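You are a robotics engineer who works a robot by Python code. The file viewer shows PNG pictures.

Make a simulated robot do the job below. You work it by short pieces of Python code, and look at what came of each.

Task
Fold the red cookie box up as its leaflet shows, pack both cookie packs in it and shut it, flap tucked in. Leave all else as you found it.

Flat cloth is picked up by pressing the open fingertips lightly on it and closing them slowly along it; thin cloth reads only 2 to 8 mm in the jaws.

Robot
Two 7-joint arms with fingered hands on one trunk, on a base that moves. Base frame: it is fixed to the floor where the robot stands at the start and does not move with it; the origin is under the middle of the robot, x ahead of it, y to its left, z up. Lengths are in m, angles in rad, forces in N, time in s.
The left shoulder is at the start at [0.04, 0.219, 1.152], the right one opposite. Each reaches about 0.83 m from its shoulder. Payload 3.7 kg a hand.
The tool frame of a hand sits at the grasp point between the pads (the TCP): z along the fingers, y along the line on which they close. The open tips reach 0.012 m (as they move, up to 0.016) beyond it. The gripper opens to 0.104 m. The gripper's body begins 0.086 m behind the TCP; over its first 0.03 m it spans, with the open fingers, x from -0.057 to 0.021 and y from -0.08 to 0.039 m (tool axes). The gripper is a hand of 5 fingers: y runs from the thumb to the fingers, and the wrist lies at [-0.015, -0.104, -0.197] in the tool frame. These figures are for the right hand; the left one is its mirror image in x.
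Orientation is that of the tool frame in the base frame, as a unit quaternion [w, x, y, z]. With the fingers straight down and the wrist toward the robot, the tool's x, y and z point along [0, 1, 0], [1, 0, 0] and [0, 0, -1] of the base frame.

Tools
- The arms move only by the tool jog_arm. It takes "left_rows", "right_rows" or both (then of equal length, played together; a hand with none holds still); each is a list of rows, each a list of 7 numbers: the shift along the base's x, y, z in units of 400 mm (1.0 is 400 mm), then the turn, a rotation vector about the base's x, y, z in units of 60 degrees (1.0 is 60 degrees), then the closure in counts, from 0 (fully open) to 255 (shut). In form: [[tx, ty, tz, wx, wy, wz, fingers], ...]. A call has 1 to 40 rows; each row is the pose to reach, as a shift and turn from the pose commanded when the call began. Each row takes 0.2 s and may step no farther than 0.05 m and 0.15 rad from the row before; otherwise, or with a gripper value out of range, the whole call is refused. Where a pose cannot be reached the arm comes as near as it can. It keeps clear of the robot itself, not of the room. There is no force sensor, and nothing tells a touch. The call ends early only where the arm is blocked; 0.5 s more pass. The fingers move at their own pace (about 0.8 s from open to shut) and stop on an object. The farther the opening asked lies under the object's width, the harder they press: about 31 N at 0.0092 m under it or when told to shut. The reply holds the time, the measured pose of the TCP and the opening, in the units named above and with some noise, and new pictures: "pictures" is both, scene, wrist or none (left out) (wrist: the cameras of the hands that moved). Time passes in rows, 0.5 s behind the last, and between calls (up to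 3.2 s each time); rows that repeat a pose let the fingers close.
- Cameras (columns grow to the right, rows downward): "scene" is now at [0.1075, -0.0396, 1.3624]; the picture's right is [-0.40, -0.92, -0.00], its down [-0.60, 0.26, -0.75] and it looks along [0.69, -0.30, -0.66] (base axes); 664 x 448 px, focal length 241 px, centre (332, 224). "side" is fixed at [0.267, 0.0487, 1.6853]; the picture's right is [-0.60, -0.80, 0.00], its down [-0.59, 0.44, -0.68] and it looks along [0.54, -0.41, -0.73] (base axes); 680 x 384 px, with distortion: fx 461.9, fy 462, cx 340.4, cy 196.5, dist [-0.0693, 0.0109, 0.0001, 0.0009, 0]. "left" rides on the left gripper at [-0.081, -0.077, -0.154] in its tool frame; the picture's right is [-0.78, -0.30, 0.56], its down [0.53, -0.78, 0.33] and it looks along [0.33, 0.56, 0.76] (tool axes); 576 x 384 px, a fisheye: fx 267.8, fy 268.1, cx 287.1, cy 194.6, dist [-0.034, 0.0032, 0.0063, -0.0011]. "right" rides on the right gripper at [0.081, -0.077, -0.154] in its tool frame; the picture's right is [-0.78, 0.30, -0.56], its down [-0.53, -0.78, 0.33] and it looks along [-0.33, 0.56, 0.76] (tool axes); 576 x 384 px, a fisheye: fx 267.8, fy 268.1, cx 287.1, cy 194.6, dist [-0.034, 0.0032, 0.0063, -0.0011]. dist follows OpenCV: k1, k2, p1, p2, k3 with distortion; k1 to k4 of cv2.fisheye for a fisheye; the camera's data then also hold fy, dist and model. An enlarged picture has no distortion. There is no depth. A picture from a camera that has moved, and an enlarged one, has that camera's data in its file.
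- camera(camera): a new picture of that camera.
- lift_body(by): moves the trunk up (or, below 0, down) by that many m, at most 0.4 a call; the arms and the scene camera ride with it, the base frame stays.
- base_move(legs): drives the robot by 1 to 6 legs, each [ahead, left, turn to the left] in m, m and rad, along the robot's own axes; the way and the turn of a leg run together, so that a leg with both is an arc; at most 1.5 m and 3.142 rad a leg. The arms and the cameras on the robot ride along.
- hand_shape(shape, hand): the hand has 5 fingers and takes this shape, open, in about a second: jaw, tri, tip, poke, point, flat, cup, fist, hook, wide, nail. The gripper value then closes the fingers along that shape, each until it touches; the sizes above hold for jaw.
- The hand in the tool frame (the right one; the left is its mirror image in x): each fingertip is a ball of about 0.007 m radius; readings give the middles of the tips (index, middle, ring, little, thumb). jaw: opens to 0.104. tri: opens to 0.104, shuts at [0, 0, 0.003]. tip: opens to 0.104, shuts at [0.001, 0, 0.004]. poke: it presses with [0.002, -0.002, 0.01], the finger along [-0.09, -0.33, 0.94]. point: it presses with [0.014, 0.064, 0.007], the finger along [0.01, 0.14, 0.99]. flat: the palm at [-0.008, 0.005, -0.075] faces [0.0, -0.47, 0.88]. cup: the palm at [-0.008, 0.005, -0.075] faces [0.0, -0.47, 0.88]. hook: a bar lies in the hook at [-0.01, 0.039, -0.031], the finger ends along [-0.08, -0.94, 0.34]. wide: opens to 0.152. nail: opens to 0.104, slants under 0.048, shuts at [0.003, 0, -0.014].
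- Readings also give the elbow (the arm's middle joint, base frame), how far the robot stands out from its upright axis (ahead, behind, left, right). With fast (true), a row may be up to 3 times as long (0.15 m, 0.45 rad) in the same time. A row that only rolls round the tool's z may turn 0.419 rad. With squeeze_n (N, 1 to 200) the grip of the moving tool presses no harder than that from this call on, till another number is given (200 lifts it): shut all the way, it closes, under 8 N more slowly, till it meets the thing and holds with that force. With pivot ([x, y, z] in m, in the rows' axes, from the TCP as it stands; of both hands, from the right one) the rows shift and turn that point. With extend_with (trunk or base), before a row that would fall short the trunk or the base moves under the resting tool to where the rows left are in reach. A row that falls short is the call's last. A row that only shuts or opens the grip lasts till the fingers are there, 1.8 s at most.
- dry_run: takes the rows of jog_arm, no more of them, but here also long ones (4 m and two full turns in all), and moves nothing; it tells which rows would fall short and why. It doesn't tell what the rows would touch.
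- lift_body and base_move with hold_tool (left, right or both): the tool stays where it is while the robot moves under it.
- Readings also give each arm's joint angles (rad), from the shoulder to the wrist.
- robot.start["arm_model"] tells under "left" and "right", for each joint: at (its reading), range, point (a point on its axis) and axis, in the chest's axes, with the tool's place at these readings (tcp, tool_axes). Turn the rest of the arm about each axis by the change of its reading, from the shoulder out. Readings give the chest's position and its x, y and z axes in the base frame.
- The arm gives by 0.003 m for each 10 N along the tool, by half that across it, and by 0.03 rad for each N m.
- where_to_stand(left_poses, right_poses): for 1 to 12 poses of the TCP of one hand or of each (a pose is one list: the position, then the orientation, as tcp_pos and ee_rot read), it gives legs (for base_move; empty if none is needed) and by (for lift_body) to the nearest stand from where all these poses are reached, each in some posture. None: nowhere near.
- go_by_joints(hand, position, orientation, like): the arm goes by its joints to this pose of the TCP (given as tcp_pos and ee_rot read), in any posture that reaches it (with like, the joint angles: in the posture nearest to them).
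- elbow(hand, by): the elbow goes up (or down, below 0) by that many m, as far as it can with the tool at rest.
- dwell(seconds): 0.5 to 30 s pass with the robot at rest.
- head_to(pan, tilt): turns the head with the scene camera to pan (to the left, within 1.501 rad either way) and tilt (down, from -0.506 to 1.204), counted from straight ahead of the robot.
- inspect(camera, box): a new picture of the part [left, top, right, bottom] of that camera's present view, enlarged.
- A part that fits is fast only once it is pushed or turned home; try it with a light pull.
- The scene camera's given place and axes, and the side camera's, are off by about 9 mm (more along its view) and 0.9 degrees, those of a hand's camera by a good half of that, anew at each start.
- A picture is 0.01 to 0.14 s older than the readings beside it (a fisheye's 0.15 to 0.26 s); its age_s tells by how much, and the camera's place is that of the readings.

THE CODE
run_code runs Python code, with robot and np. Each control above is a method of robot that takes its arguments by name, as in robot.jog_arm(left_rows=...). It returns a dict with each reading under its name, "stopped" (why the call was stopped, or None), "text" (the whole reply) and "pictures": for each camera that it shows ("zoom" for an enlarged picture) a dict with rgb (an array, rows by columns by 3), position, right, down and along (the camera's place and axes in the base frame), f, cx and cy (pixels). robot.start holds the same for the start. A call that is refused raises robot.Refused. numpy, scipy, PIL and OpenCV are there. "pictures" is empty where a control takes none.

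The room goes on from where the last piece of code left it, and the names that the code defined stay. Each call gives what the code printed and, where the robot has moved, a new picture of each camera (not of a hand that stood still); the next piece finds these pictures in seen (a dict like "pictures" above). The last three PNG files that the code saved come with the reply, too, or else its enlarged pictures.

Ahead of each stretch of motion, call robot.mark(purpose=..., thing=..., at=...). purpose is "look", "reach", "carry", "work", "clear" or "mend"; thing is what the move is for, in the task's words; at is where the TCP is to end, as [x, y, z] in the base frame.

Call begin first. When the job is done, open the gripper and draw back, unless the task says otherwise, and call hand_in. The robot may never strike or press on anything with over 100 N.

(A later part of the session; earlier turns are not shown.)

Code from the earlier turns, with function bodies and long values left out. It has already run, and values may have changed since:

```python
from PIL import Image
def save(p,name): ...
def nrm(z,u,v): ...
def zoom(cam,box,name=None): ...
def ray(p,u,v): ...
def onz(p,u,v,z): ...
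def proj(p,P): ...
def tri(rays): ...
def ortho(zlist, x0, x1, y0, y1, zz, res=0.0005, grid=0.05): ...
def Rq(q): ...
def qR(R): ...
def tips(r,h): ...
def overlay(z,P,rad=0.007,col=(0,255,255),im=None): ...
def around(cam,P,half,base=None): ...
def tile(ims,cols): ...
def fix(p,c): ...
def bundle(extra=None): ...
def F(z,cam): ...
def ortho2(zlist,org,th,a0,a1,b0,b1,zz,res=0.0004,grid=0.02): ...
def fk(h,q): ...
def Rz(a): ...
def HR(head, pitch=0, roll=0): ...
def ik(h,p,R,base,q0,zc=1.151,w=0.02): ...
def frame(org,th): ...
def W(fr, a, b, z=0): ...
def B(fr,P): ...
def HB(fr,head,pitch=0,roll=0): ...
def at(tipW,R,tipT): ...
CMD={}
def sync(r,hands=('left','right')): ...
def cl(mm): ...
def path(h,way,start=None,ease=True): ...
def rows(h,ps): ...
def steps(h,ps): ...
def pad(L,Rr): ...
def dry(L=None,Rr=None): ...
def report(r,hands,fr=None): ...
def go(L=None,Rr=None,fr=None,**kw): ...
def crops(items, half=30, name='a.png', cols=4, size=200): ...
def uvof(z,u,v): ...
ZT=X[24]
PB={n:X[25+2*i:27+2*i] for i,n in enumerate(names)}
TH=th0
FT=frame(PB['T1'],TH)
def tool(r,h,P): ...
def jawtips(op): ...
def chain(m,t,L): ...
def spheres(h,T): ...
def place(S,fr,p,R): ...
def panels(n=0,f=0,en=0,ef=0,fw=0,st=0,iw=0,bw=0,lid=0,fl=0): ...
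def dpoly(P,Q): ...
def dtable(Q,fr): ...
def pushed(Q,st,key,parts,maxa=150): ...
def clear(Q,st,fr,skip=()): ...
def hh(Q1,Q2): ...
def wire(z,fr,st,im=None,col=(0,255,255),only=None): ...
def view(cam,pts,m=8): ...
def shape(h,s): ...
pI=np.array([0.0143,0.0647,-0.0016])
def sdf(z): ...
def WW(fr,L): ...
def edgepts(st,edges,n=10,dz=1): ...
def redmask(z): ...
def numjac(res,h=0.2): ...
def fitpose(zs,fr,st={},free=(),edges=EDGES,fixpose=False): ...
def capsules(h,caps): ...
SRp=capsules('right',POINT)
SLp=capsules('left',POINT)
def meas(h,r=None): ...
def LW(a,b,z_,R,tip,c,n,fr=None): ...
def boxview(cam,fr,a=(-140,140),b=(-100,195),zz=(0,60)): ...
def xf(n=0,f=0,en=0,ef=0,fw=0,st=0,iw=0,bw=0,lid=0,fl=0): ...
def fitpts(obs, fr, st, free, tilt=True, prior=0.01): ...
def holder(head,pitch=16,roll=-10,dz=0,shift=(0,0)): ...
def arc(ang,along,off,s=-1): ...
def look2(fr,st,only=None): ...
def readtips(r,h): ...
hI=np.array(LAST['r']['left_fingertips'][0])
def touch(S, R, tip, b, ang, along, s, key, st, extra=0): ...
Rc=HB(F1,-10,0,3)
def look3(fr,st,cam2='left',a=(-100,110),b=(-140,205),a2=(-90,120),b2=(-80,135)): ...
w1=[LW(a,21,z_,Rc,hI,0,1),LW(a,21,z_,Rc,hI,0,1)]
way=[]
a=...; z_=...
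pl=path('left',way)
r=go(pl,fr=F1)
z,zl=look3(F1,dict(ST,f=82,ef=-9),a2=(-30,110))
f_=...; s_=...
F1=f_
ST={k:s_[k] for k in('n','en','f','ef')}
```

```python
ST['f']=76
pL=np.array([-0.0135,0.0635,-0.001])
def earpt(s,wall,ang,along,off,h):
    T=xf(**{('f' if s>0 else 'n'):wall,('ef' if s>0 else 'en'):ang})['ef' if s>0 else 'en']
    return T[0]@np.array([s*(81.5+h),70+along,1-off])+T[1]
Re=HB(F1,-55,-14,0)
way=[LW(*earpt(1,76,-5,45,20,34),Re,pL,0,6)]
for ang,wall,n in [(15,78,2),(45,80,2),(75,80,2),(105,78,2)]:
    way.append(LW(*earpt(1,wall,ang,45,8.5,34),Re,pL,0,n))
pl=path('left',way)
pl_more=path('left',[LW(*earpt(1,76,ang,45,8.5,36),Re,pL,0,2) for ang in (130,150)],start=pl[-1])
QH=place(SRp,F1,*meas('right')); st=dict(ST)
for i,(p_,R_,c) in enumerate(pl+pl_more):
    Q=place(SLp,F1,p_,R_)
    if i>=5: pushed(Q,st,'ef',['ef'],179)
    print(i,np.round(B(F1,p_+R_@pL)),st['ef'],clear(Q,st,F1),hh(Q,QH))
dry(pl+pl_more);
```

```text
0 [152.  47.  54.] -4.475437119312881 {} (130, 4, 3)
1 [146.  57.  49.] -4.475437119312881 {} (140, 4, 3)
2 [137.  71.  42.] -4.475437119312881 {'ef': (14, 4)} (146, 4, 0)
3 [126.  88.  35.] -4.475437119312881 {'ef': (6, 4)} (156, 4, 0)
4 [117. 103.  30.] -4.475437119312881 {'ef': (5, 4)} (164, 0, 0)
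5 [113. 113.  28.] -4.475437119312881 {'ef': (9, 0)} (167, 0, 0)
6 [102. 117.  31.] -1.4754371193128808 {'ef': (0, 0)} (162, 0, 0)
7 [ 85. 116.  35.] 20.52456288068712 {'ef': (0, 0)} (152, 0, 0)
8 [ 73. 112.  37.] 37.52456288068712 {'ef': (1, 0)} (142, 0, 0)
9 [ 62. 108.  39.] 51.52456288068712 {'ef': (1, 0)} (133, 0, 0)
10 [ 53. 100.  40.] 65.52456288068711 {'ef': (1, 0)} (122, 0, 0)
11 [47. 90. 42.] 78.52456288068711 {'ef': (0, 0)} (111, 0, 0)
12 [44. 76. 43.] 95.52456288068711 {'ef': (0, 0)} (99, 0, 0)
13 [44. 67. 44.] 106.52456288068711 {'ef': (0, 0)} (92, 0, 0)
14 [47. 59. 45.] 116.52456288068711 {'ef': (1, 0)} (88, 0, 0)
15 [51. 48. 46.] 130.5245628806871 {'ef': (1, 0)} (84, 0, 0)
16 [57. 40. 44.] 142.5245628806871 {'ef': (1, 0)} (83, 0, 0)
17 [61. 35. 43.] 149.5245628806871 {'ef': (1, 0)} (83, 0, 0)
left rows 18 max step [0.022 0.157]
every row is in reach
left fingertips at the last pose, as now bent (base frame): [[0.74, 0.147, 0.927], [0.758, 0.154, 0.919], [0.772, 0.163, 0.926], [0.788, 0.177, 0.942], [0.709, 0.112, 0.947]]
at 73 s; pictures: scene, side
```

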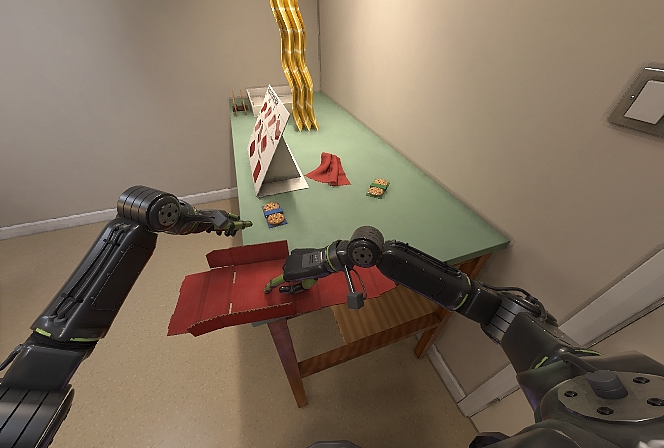

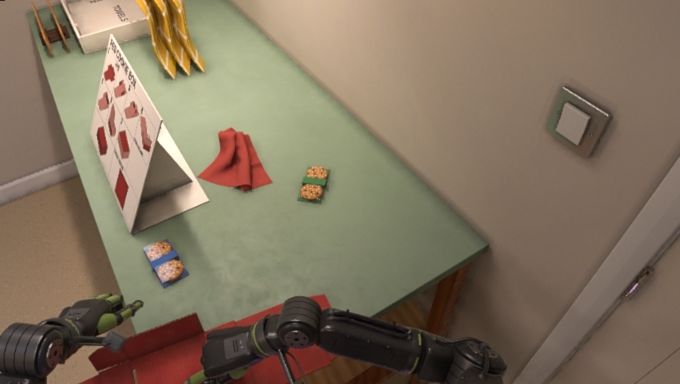

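```python
robot.mark(purpose='reach',thing='far ear of the box',at=list(at(W(F1,113,113,30),Re,pL)))
r=shape('left','point')
way=[LW(130,95,46,HB(F1,-43,-10,0),pL,0,4),LW(*earpt(1,76,-5,46,19,35),Re,pL,0,3)]
for ang,wall,n in [(15,80,2),(45,84,2),(75,82,2),(105,78,2)]:
    way.append(LW(*earpt(1,wall,ang,46,8.5,34),Re,pL,0,n))
pl=path('left',way)
robot.mark(purpose='work',thing='far ear of the box: fold it in',at=list(pl[-1][0]))
r=go(pl,fr=F1); print(r['left_fingertips'])
z,zl=look3(F1,dict(ST,ef=105),a2=(0,100),b2=(-20,135))
```

```text
point None [[-0.0144, 0.0675, -0.0013], [0.0101, -0.0081, -0.0525], [0.0239, -0.0112, -0.0572], [0.0379, -0.0104, -0.0613], [-0.0166, 0.0396, -0.0257]] 0.0002
["left joints allow a turn about the tool's z of: [1.222, -3.142]"]
left tcp [0.7212 0.2183 0.92  ] err mm [-1.5  0.4  2. ] rot err deg [0.  0.1 0.1] w 0.0002 q [ 1.06  0.35 -0.77  1.43  1.12 -1.66 -0.4 ] elb [0.5  0.44 1.02]
  tips(box mm) [[40.8, 67.6, 45.2], [29.4, 125.2, 117.4], [40.3, 134.4, 124.0], [51.0, 140.6, 127.0], [23.3, 85.3, 79.6]]
[[-0.0133, 0.0624, 0.0], [0.0104, -0.0073, -0.057], [0.0245, -0.0101, -0.0631], [0.0368, -0.0098, -0.0663], [-0.0175, 0.0302, -0.0274]]
at 78 s; pictures: scene, right, left, side, a.png
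```

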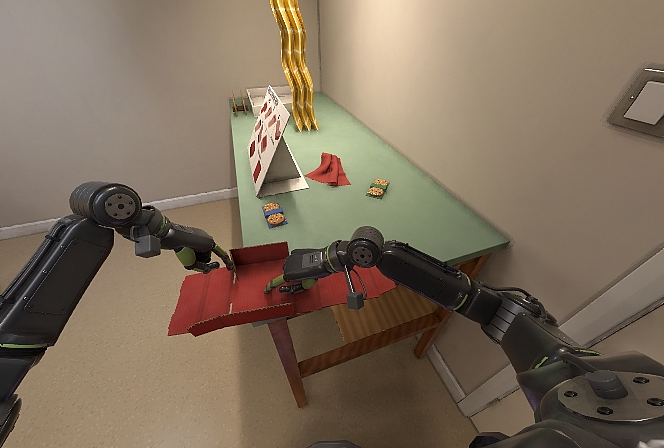

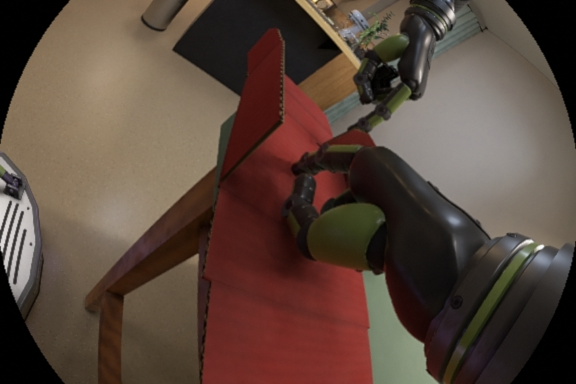

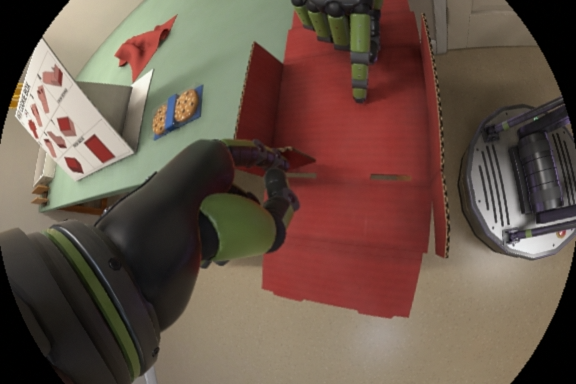

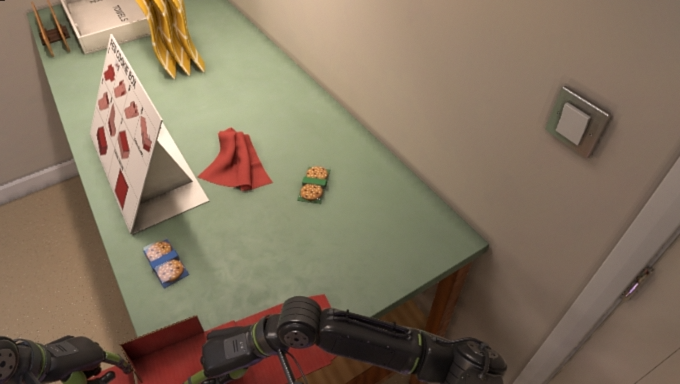

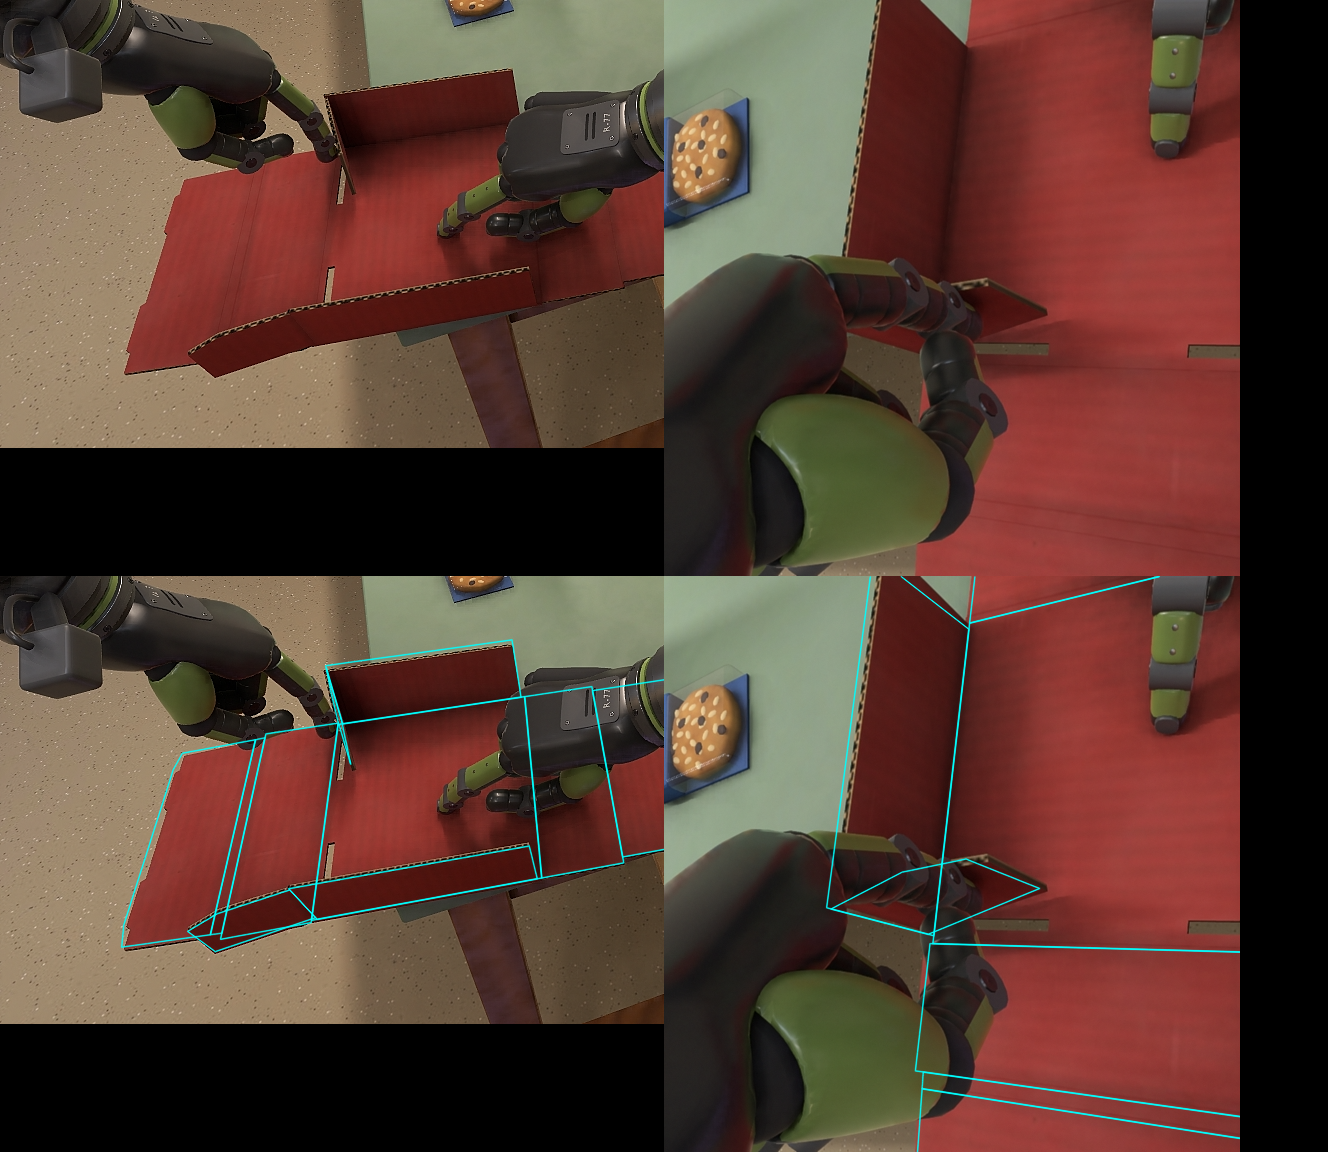

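```python
pl=path('left',[LW(*earpt(1,79,66,46,9,34),Re,pL,0,3)])
robot.mark(purpose='clear',thing='far ear of the box',at=list(pl[-1][0]))
r=go(pl,fr=F1)
z,zl=look3(F1,dict(ST,f=79,ef=66),a2=(0,100),b2=(-20,135))
```

```text
["left joints allow a turn about the tool's z of: [1.047, -3.142]"]
left tcp [0.7361 0.2464 0.9165] err mm [-0.4  0.1  0.8] rot err deg [0.  0.1 0.1] w 0.0002 q [ 1.07  0.39 -0.75  1.36  1.14 -1.65 -0.49] elb [0.5  0.45 1.02]
  tips(box mm) [[49.6, 97.3, 41.8], [38.0, 155.9, 113.9], [48.9, 165.0, 120.5], [59.5, 171.2, 123.5], [31.9, 115.9, 76.1]]
at 80 s; pictures: scene, right, left, side, a.png
```

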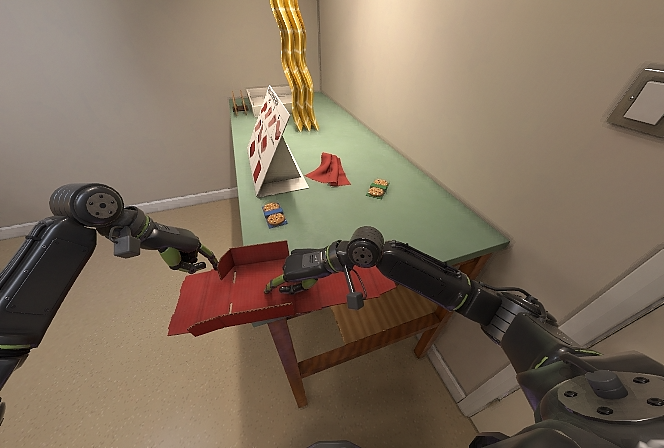

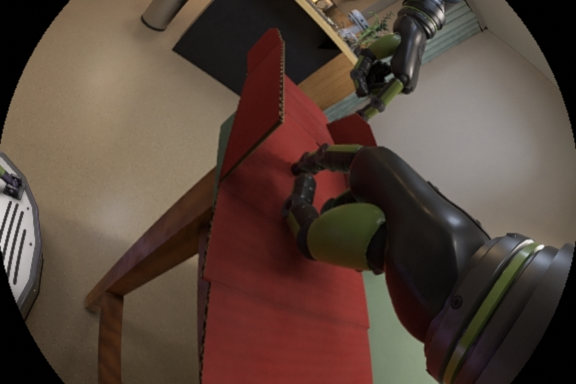

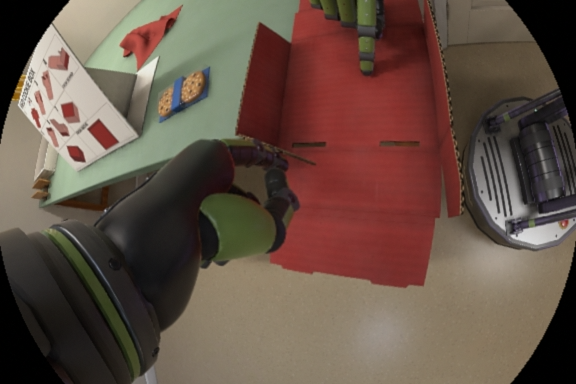

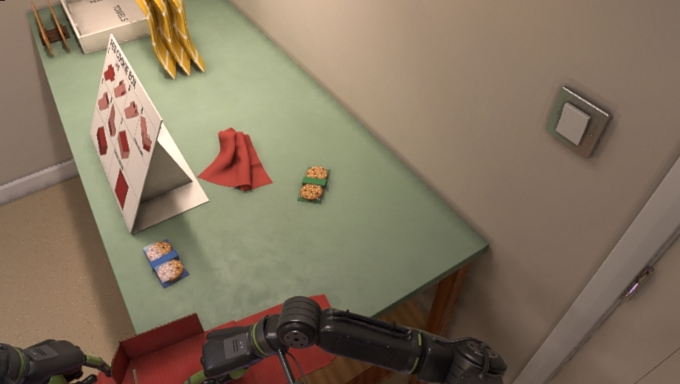

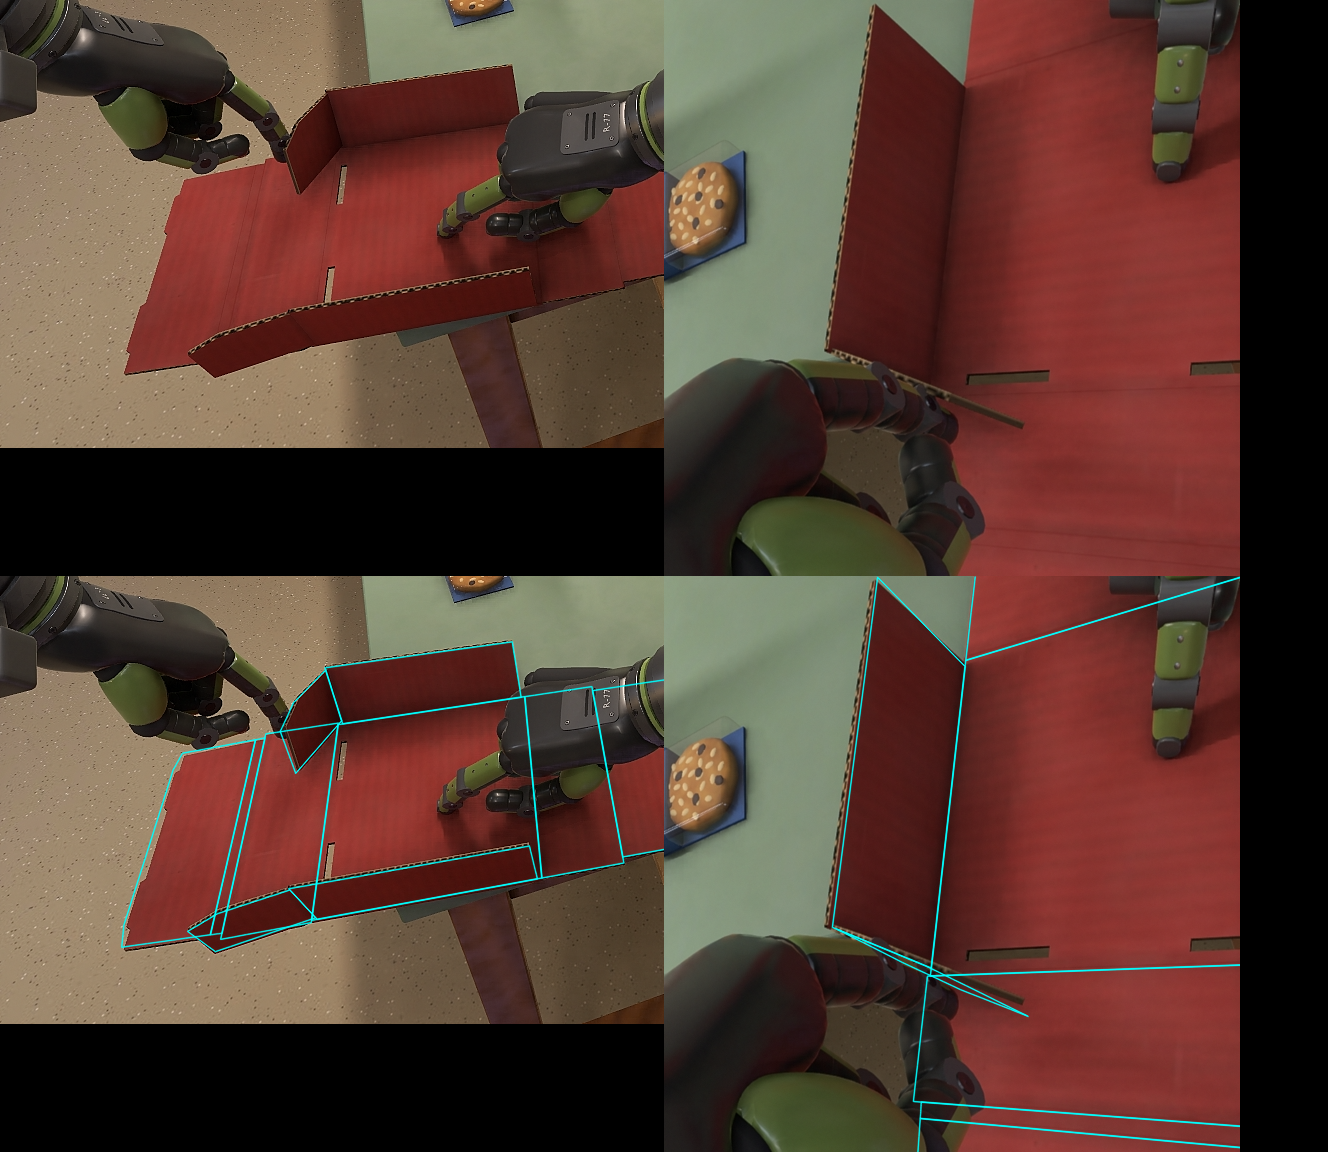

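```python
f_,s_=fitpts([(z,(528,268),'n',(-137,-72,2)),(z,(124,374),'iw',(-76,188.5,2)),(z,(184,181),'iw',(76,188.5,2)),(z,(512,66),'f',(137,-72,2)),(z,(287,150),'ef',(125,130,1)),(z,(299,193),'ef',(85,130,1)),(z,(327,91),'f',(137,70,1)),
 (z,(344,165),'base',(63,66.6,2)),(z,(623,289),'bw',(-81.5,-131,2)),(zl,(875-664,6),'f',(137,-72,1)),(zl,(828-664,349),'f',(137,70,1)),(zl,(1023-664,426),'ef',(85,130,1)),(zl,(968-664,379),'base',(63,66.6,2)),(zl,(1049-664,376),'base',(26,66.6,2))],F1,dict(ST,f=78,ef=68),['n','f','ef'],tilt=True)
T=xf(**s_)['ef']; print(T[0].T@(B(f_,tips(r,'left')[0])-T[1]))
za=view('scene',[tips(r,'left')[0]],m=16); zb=view('left',[tips(r,'left')[0]],m=40); zc=view('right',[tips(r,'left')[0]],m=25)
Image.fromarray(tile([za['rgb'],zb['rgb'],zc['rgb']],2)).save('a.png')
```

```text
shift [-0.1 -0.3 -2.5] rot [-0.2 -1.  -0.3] yaw -12.6 table frame [ 75.5 -32.7] {'n': 85.4, 'f': 74.4, 'ef': 69.9} res [0.4 1.2 3.4 1.  0.9 1.2 1.  1.  0.4 0.6 1.1 1.3 1.3 1.9]
[112.1399 119.0158 -10.8092]
at 80 s; pictures: a.png
```

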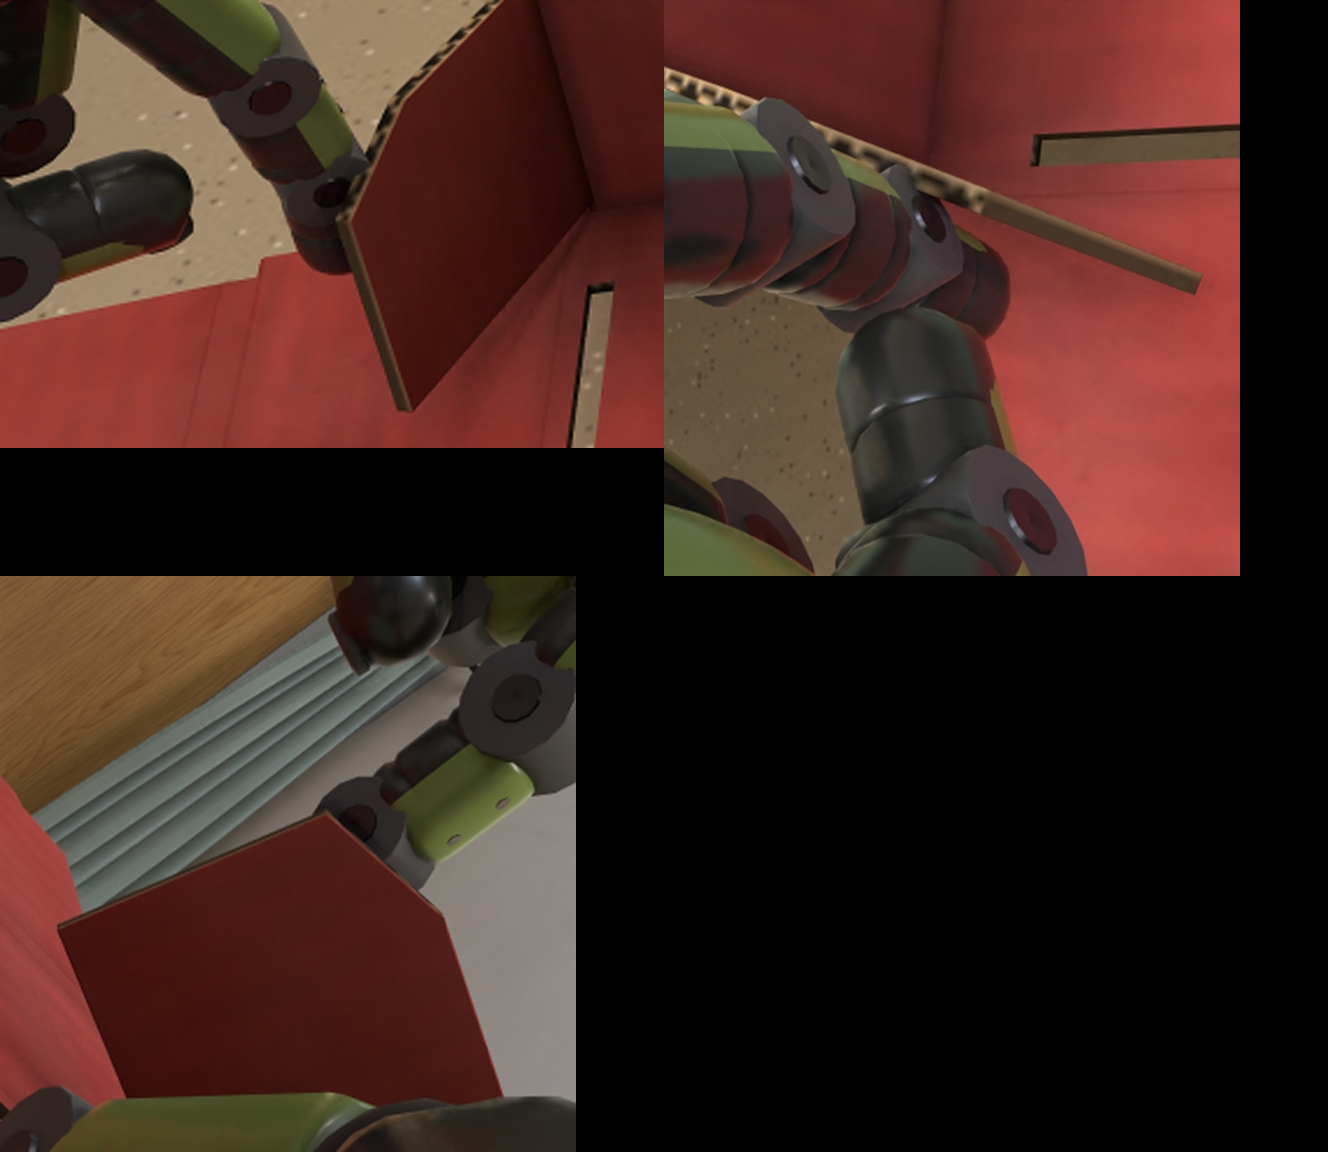

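```python
pl=path('left',[LW(*earpt(1,78,ang,46,8.5,33),Re,pL,0,2) for ang in (100,122,140)])
robot.mark(purpose='work',thing='far ear of the box: crease it well over so it stays in',at=list(pl[-1][0]))
r=go(pl,fr=F1)
zA=view('left',[W(F1,x,y,z_) for x in(0,100) for y in(-20,135) for z_ in(0,60)]); zB=view('scene',[W(F1,x,y,z_) for x in(0,100) for y in(-20,135) for z_ in(0,60)])
Image.fromarray(tile([wire(zA,F1,dict(ST,f=78,ef=142)),wire(zB,F1,dict(ST,f=78,ef=142))],2)).save('b.png')
pl=path('left',[LW(*earpt(1,78,105,47,9.5,34),Re,pL,0,2),LW(*earpt(1,78,72,52,14,36),Re,pL,0,2),LW(15,118,48,Re,pL,0,2)])
robot.mark(purpose='clear',thing='far ear of the box',at=list(pl[-1][0]))
r=go(pl,fr=F1)
z,zl=look3(F1,dict(ST,f=78,ef=85),a2=(-100,100),b2=(-20,135))
```

```text
["left joints allow a turn about the tool's z of: [1.047, -2.967]"]
left tcp [0.7271 0.1913 0.9164] err mm [0.  1.  1.6] rot err deg [0.  0.1 0.1] w 0.0959 q [ 1.08  0.29 -0.79  1.37  1.09 -1.64 -0.39] elb [0.51 0.42 1.02]
  tips(box mm) [[51.2, 41.9, 41.6], [40.9, 100.1, 113.8], [51.8, 109.2, 120.4], [62.5, 115.4, 123.4], [34.8, 60.2, 76.0]]
["left joints allow a turn about the tool's z of: [1.396, -3.491]"]
left tcp [0.7062 0.2746 0.924 ] err mm [-0.2  0.2  2. ] rot err deg [0.  0.1 0.1] w 0.0959 q [ 1.01  0.49 -0.7   1.53  1.18 -1.7  -0.45] elb [0.48 0.48 1.01]
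  tips(box mm) [[14.8, 118.0, 49.7], [2.8, 177.1, 121.4], [13.6, 186.2, 128.0], [24.3, 192.4, 131.0], [-3.3, 137.1, 83.6]]
at 83 s; pictures: scene, left, side, b.png, a.png
```

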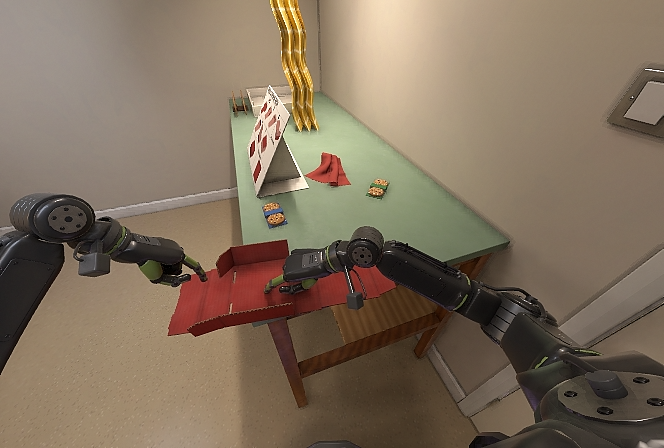

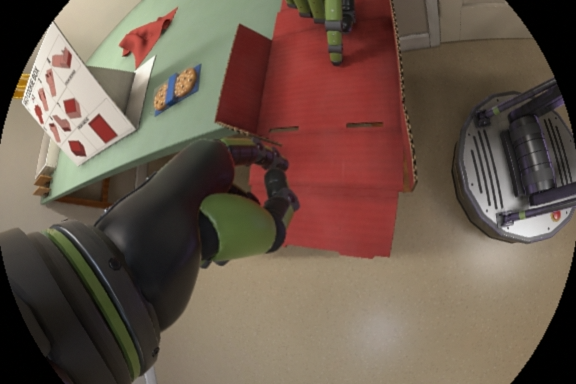

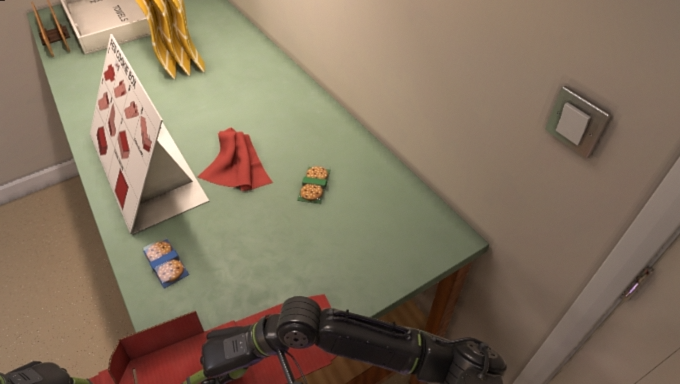

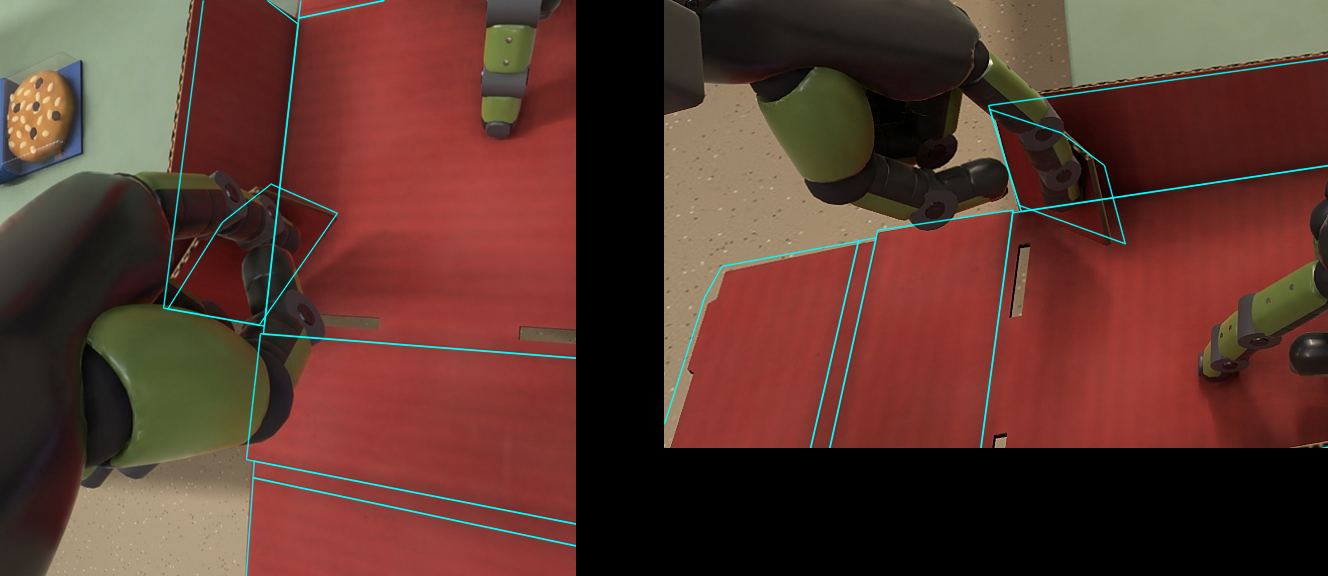

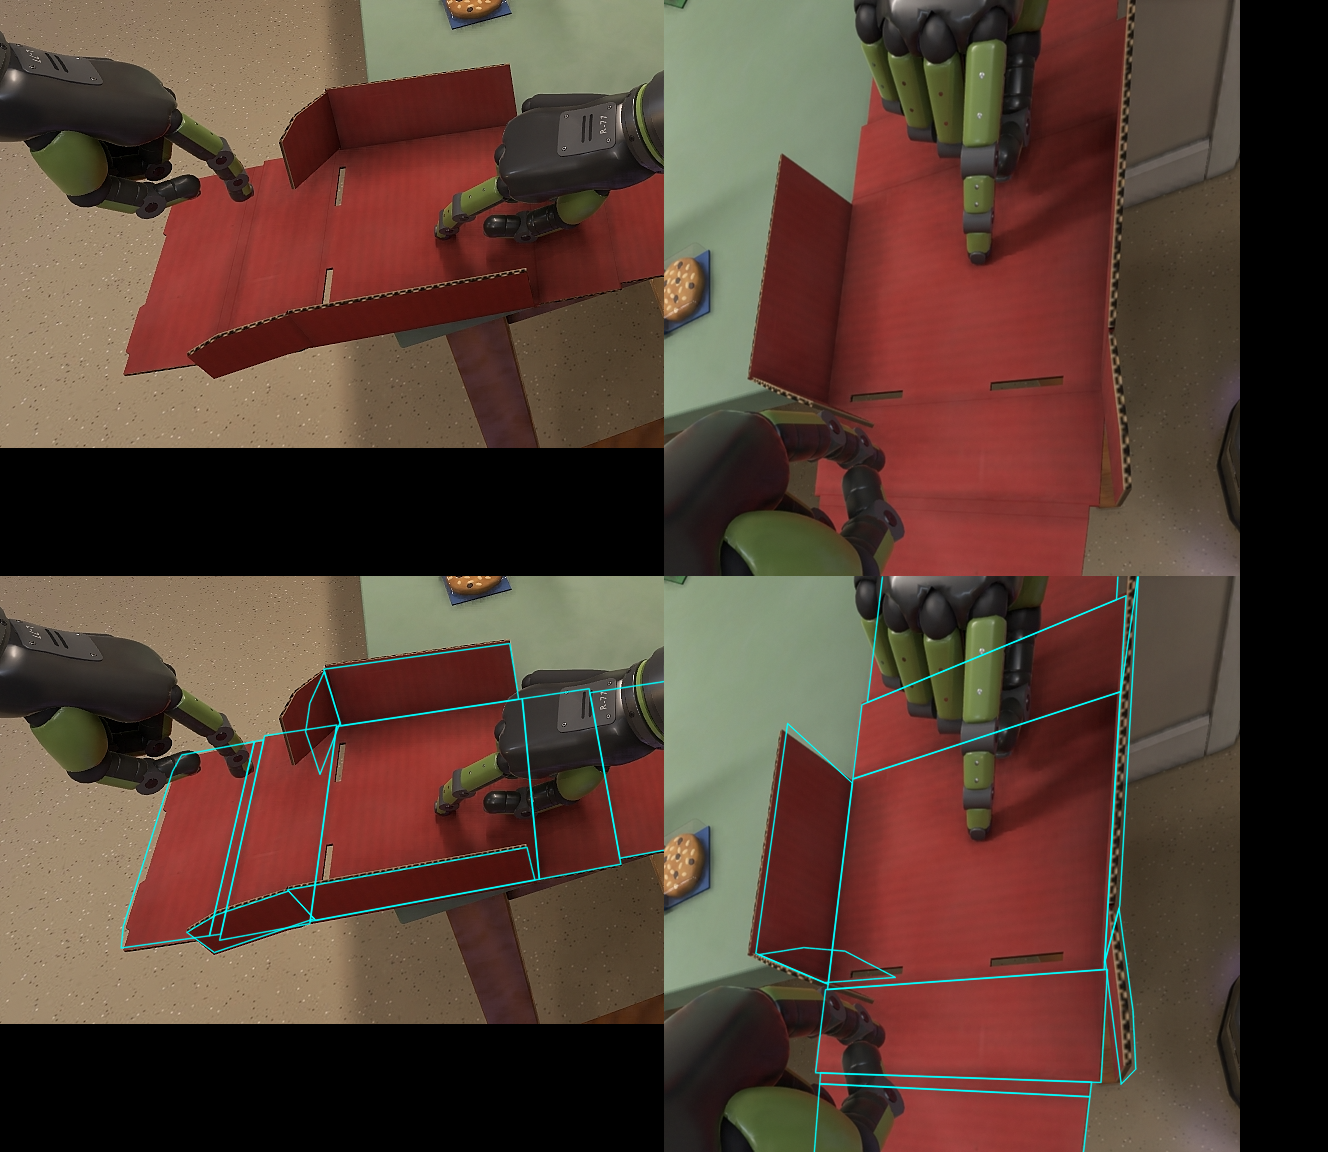

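```python
ST=dict(n=83,en=-9,f=75,ef=63)
dS=Rz(TH)@np.array([0,-0.062,0]); F2=frame(F1['o']+dS[:2],F1['th'])
print('table edge in box frame',B(F2,W(FT,0,0)),B(F2,W(FT,150,0)),B(F2,W(FT,0,-250)),B(F2,W(FT,0,-400)))
pc,Rc,_=CMD['right']
pr1=path('right',[(pc+[0,0,0.002],Rc,0,1),(pc+[0,0,0.002]+dS,Rc,0,5)])
def RW(a,b,z_,R,n,fr=None,tip=None,c=0): return (at(W(fr or F1,a,b,z_),R,pI if tip is None else tip),R,c,n)
pI=np.array([0.0135,0.0635,-0.001])
Rt0=HB(F2,25,28,0)
pr2=path('right',[RW(-18,-40,40,HB(F2,78,13,-8),2,F2),RW(-25,-130,48,HB(F2,70,15,-5),3,F2),RW(-62,-270,40,HB(F2,45,22,0),5,F2),RW(-84,-312,8,Rt0,4,F2),RW(-78,-308,-16,Rt0,2,F2)],start=pr1[-1])
Rl=HB(F2,-62,0,0)
pl2=path('left',[LW(5,110,100,HB(F2,-57,-10,0),pL,0,4,F2),LW(-10,-60,95,Rl,pL,0,6,F2),LW(-14,-190,30,Rl,pL,0,5,F2),LW(-15,-197,4,Rl,pL,0,3,F2)])
d,n=pad(pl2,pr2)
for (p_,R_,c),(q,Rq_,_) in zip(d['left'],d['right']):
    Q=place(SLp,F2,p_,R_); QH=place(SRp,F2,q,Rq_); print('L',clear(Q,ST,F2),hh(Q,QH),'R',clear(QH,ST,F2),np.round(q+Rq_@[-0.015,-0.104,-0.197],2))
def flpt(a,ang,along,off):
    T=xf(fl=ang)['fl']; return T[0]@np.array([a,-269-along,1-off])+T[1]
pr3=path('right',[RW(-52,-304,-16,Rt0,2,F2),RW(*flpt(-50,35,37,9),Rt0,3,F2),RW(*flpt(-44,68,38,8.5),HB(F2,38,24,0),2,F2),RW(*flpt(-38,98,39,8.5),HB(F2,48,20,0),2,F2),RW(*flpt(-36,125,39,8.5),HB(F2,52,18,0),2,F2)],start=pr2[-1])
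st=dict(ST,fl=0); Q=place(SLp,F2,*pl2[-1][:2])
for i,(q,Rq_,_) in enumerate(pr3):
    QH=place(SRp,F2,q,Rq_); print(np.round(B(F2,q+Rq_@pI)),pushed(QH,st,'fl',['fl'],179),clear(QH,st,F2),hh(Q,QH),np.round(q+Rq_@[-0.015,-0.104,-0.197],2))
dry([CMD['left']]*6+pl2,pr1+d['right']+pr3);
```

```text
table edge in box frame [-87.9709  83.0997   0.    ] [ 60.6013 103.7463   0.    ] [ -53.5599 -164.5207    0.    ] [ -32.9133 -313.093     0.    ]
L {} (186, 0, 0) R {'base': (11, 0), 'table': (13, 0)} [ 0.57 -0.18  1.03]
L {} (186, 0, 0) R {} [ 0.57 -0.19  1.06]
L {} (192, 0, 0) R {} [ 0.56 -0.21  1.06]
L {} (204, 0, 0) R {} [ 0.54 -0.24  1.06]
L {} (212, 0, 0) R {} [ 0.52 -0.27  1.06]
L {} (215, 0, 0) R {} [ 0.5  -0.3   1.05]
L {} (218, 0, 0) R {} [ 0.47 -0.32  1.04]
L {} (220, 0, 0) R {} [ 0.43 -0.34  1.04]
L {} (218, 0, 0) R {} [ 0.4  -0.36  1.03]
L {} (210, 0, 0) R {} [ 0.38 -0.36  1.02]
L {} (196, 0, 0) R {} [ 0.35 -0.36  1.01]
L {} (178, 0, 0) R {} [ 0.33 -0.35  0.99]
L {} (160, 0, 0) R {} [ 0.3  -0.33  0.98]
L {} (142, 0, 0) R {} [ 0.3  -0.33  0.96]
L {} (129, 0, 0) R {'fl': (13, 0)} [ 0.3  -0.33  0.95]
L {'lid': (10, 0), 'table': (12, 0)} (122, 0, 0) R {'fl': (14, 0)} [ 0.3  -0.33  0.94]
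L {'lid': (-1, 0), 'table': (1, 0)} (117, 0, 0) R {'fl': (14, 0)} [ 0.3  -0.33  0.94]
L {'lid': (-5, 0), 'table': (-3, 0)} (116, 0, 0) R {'fl': (14, 0)} [ 0.3  -0.33  0.94]
[ -65. -306.  -16.] 0 {'fl': (3, 0)} (108, 0, 0) [ 0.32 -0.33  0.94]
[ -52. -304.  -16.] 15 {'fl': (0, 0), 'table': (11, 0)} (102, 0, 0) [ 0.33 -0.33  0.94]
[ -51. -304.  -10.] 23 {'fl': (1, 0), 'table': (10, 0)} (101, 0, 0) [ 0.33 -0.33  0.94]
[ -51. -305.    2.] 36 {'fl': (0, 0), 'table': (10, 0)} (100, 0, 0) [ 0.33 -0.33  0.96]
[ -50. -304.   15.] 46 {'fl': (1, 0), 'table': (15, 0)} (100, 0, 0) [ 0.33 -0.33  0.97]
[ -47. -299.   25.] 56 {'fl': (0, 0)} (94, 0, 0) [ 0.35 -0.34  0.99]
[ -44. -291.   33.] 68 {'fl': (0, 0)} (86, 0, 0) [ 0.37 -0.36  1.  ]
[ -41. -282.   39.] 82 {'fl': (0, 0)} (78, 0, 0) [ 0.39 -0.37  1.02]
[ -38. -272.   41.] 97 {'fl': (0, 0)} (68, 0, 0) [ 0.41 -0.37  1.03]
[ -37. -261.   39.] 114 {'fl': (0, 0)} (57, 0, 0) [ 0.43 -0.37  1.03]
[ -36. -254.   38.] 124 {'fl': (0, 0)} (50, 0, 0) [ 0.43 -0.36  1.03]
left rows 35 max step [0.036 0.044]
right rows 35 max step [0.033 0.145]
every row is in reach
left fingertips at the last pose, as now bent (base frame): [[0.616, -0.151, 0.864], [0.62, -0.077, 0.921], [0.632, -0.07, 0.926], [0.645, -0.066, 0.929], [0.604, -0.121, 0.89]]
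right fingertips at the last pose, as now bent (base frame): [[0.582, -0.202, 0.898], [0.532, -0.274, 0.931], [0.539, -0.288, 0.933], [0.545, -0.298, 0.938], [0.55, -0.223, 0.913]]
at 83 s; pictures: scene, side
```

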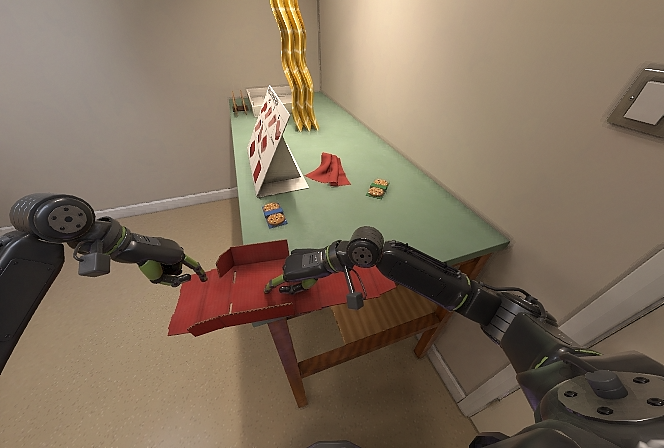

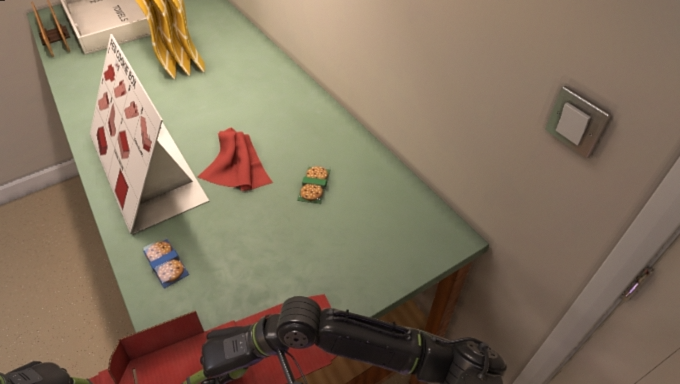

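```python
pr1=path('right',[(pc+dS+[0,0,0.001],Rc,0,5)])
robot.mark(purpose='carry',thing='red cookie box: slide its base fully onto the table',at=list(pr1[-1][0]))
r=go(Rr=pr1,fr=F2)
z=view('scene',[W(F2,a,b,z_) for a in(-100,110) for b in(-330,205) for z_ in (0,60)])
zs_=view('side',[W(F2,a,b,z_) for a in(-100,110) for b in(-330,100) for z_ in (0,60)])
E3={'iw':[1,3,5],'bw':[1,3],'lid':[1,3],'fl':[1,2,3],'fw':[1,3]}
F2,_=fitpose([z,zs_],F2,ST,edges=E3); print(B(F2,tips(r,'right'))[0])
Image.fromarray(tile([wire(z,F2,ST),wire(zs_,F2,ST)],2)).save('a.png')
```

```text
["right joints allow a turn about the tool's z of: [2.443, -3.142]"]
right tcp [ 0.6476 -0.0315  0.8513] err mm [-1.1  3.6  5.2] rot err deg [ 1.4 -0.5 -0.2] w 0.0002 q [ 0.42  0.88 -0.56  1.95  1.37 -0.89 -0.7 ] elb [ 0.33 -0.33  0.97]
  tips(box mm) [[-14.1, -9.8, 7.2], [-14.0, -96.8, 46.2], [-0.5, -103.5, 51.2], [9.6, -106.6, 58.8], [-30.4, -47.2, 23.1]]
shift mm [-0.6  2.8] yaw -12.04 in table frame [ 74.9 -91.6] {} inliers 95 243
[-13.0317 -12.4379   7.2205]
at 85 s; pictures: scene, right, side, a.png
```

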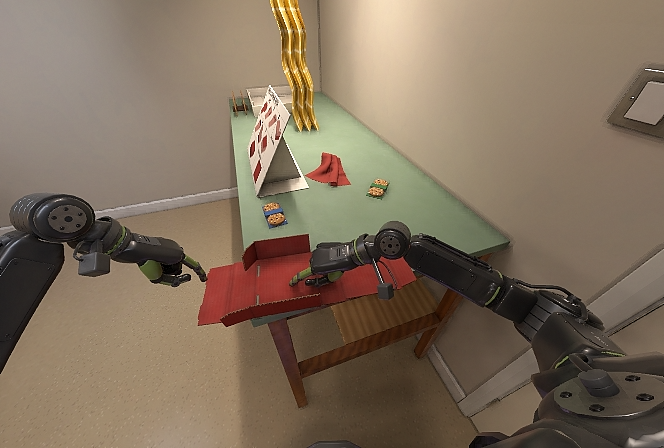

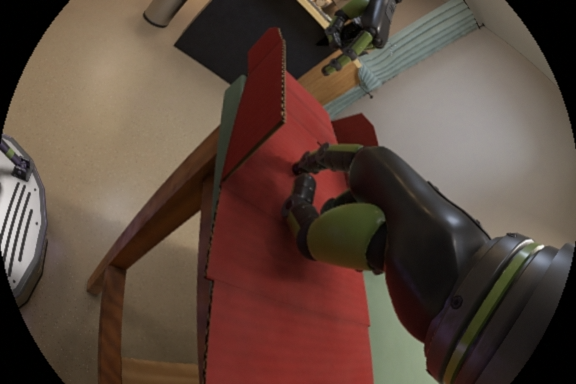

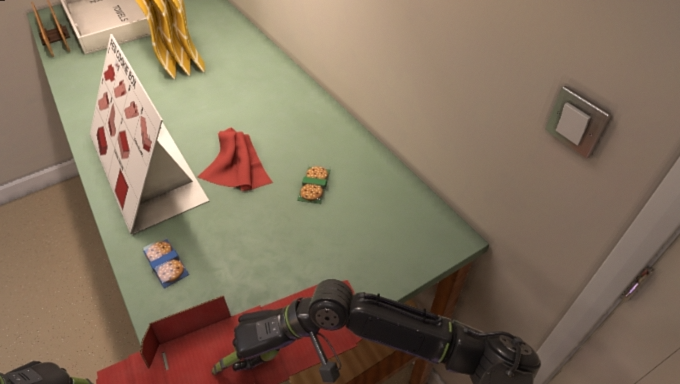

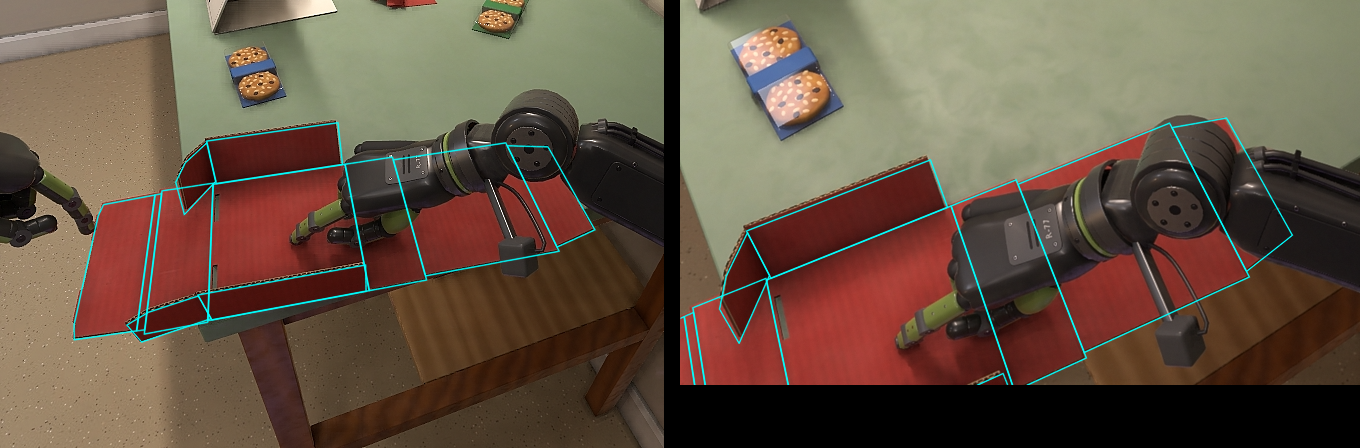

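```python
Rt0=HB(F2,25,28,0)
pr2=path('right',[RW(-15,-25,36,HB(F2,79,13,-8),2,F2),RW(-25,-130,50,HB(F2,70,15,-5),4,F2),RW(-62,-270,40,HB(F2,46,22,0),5,F2),RW(-84,-312,8,Rt0,4,F2),RW(-74,-308,-17,Rt0,3,F2)])
Rl=HB(F2,-62,5,0)
pl2=path('left',[LW(5,110,100,HB(F2,-57,-10,0),pL,0,4,F2),LW(-10,-60,95,Rl,pL,0,6,F2),LW(-14,-190,30,Rl,pL,0,5,F2),LW(-15,-197,3,Rl,pL,0,3,F2)])
robot.mark(purpose='reach',thing='tuck flap of the box (left hand pins the lid)',at=list(pr2[-1][0]))
r=go(pl2,pr2,fr=F2)
z=view('scene',[W(F2,a,b,z_) for a in(-100,110) for b in(-330,205) for z_ in (0,60)])
zs_=view('side',[W(F2,a,b,z_) for a in(-100,110) for b in(-330,100) for z_ in (0,60)])
F2,_=fitpose([z,zs_],F2,ST,edges=E3); print(B(F2,tips(r,'right'))[0])
Image.fromarray(tile([wire(z,F2,ST),wire(zs_,F2,ST)],2)).save('a.png')
```

```text
["left joints allow a turn about the tool's z of: [1.047, -1.222]", "right joints allow a turn about the tool's z of: [0.873, -3.84]"]
left tcp [ 0.6124 -0.0838  0.8597] err mm [-0.2  0.3  3.6] rot err deg [-1.2 -0.   0.1] w 0.0959 q [ 1.03 -0.02 -1.25  1.46  0.96 -1.04  0.03] elb [0.51 0.32 1.  ]
  tips(box mm) [[-16.1, -195.4, 7.9], [-29.9, -117.8, 55.9], [-19.1, -108.1, 61.6], [-8.3, -102.2, 64.7], [-35.6, -166.7, 30.7]]
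right tcp [ 0.4832 -0.2701  0.8127] err mm [-1.8  0.3  0.8] rot err deg [-0.  -0.2  0.1] w 0.0957 q [-0.83  0.38  0.71  2.17  1.53 -0.68 -0.91] elb [ 0.03 -0.23  0.94]
  tips(box mm) [[-76.4, -307.9, -17.6], [-146.9, -367.3, 0.8], [-144.4, -383.0, 2.4], [-141.5, -394.5, 7.7], [-115.4, -320.5, -8.0]]
shift mm [-1.9 -5.7] yaw -11.96 in table frame [ 73.5 -97.5] {} inliers 109 243
[ -76.1631 -301.7652  -17.5915]
at 90 s; pictures: scene, right, left, side, a.png
```

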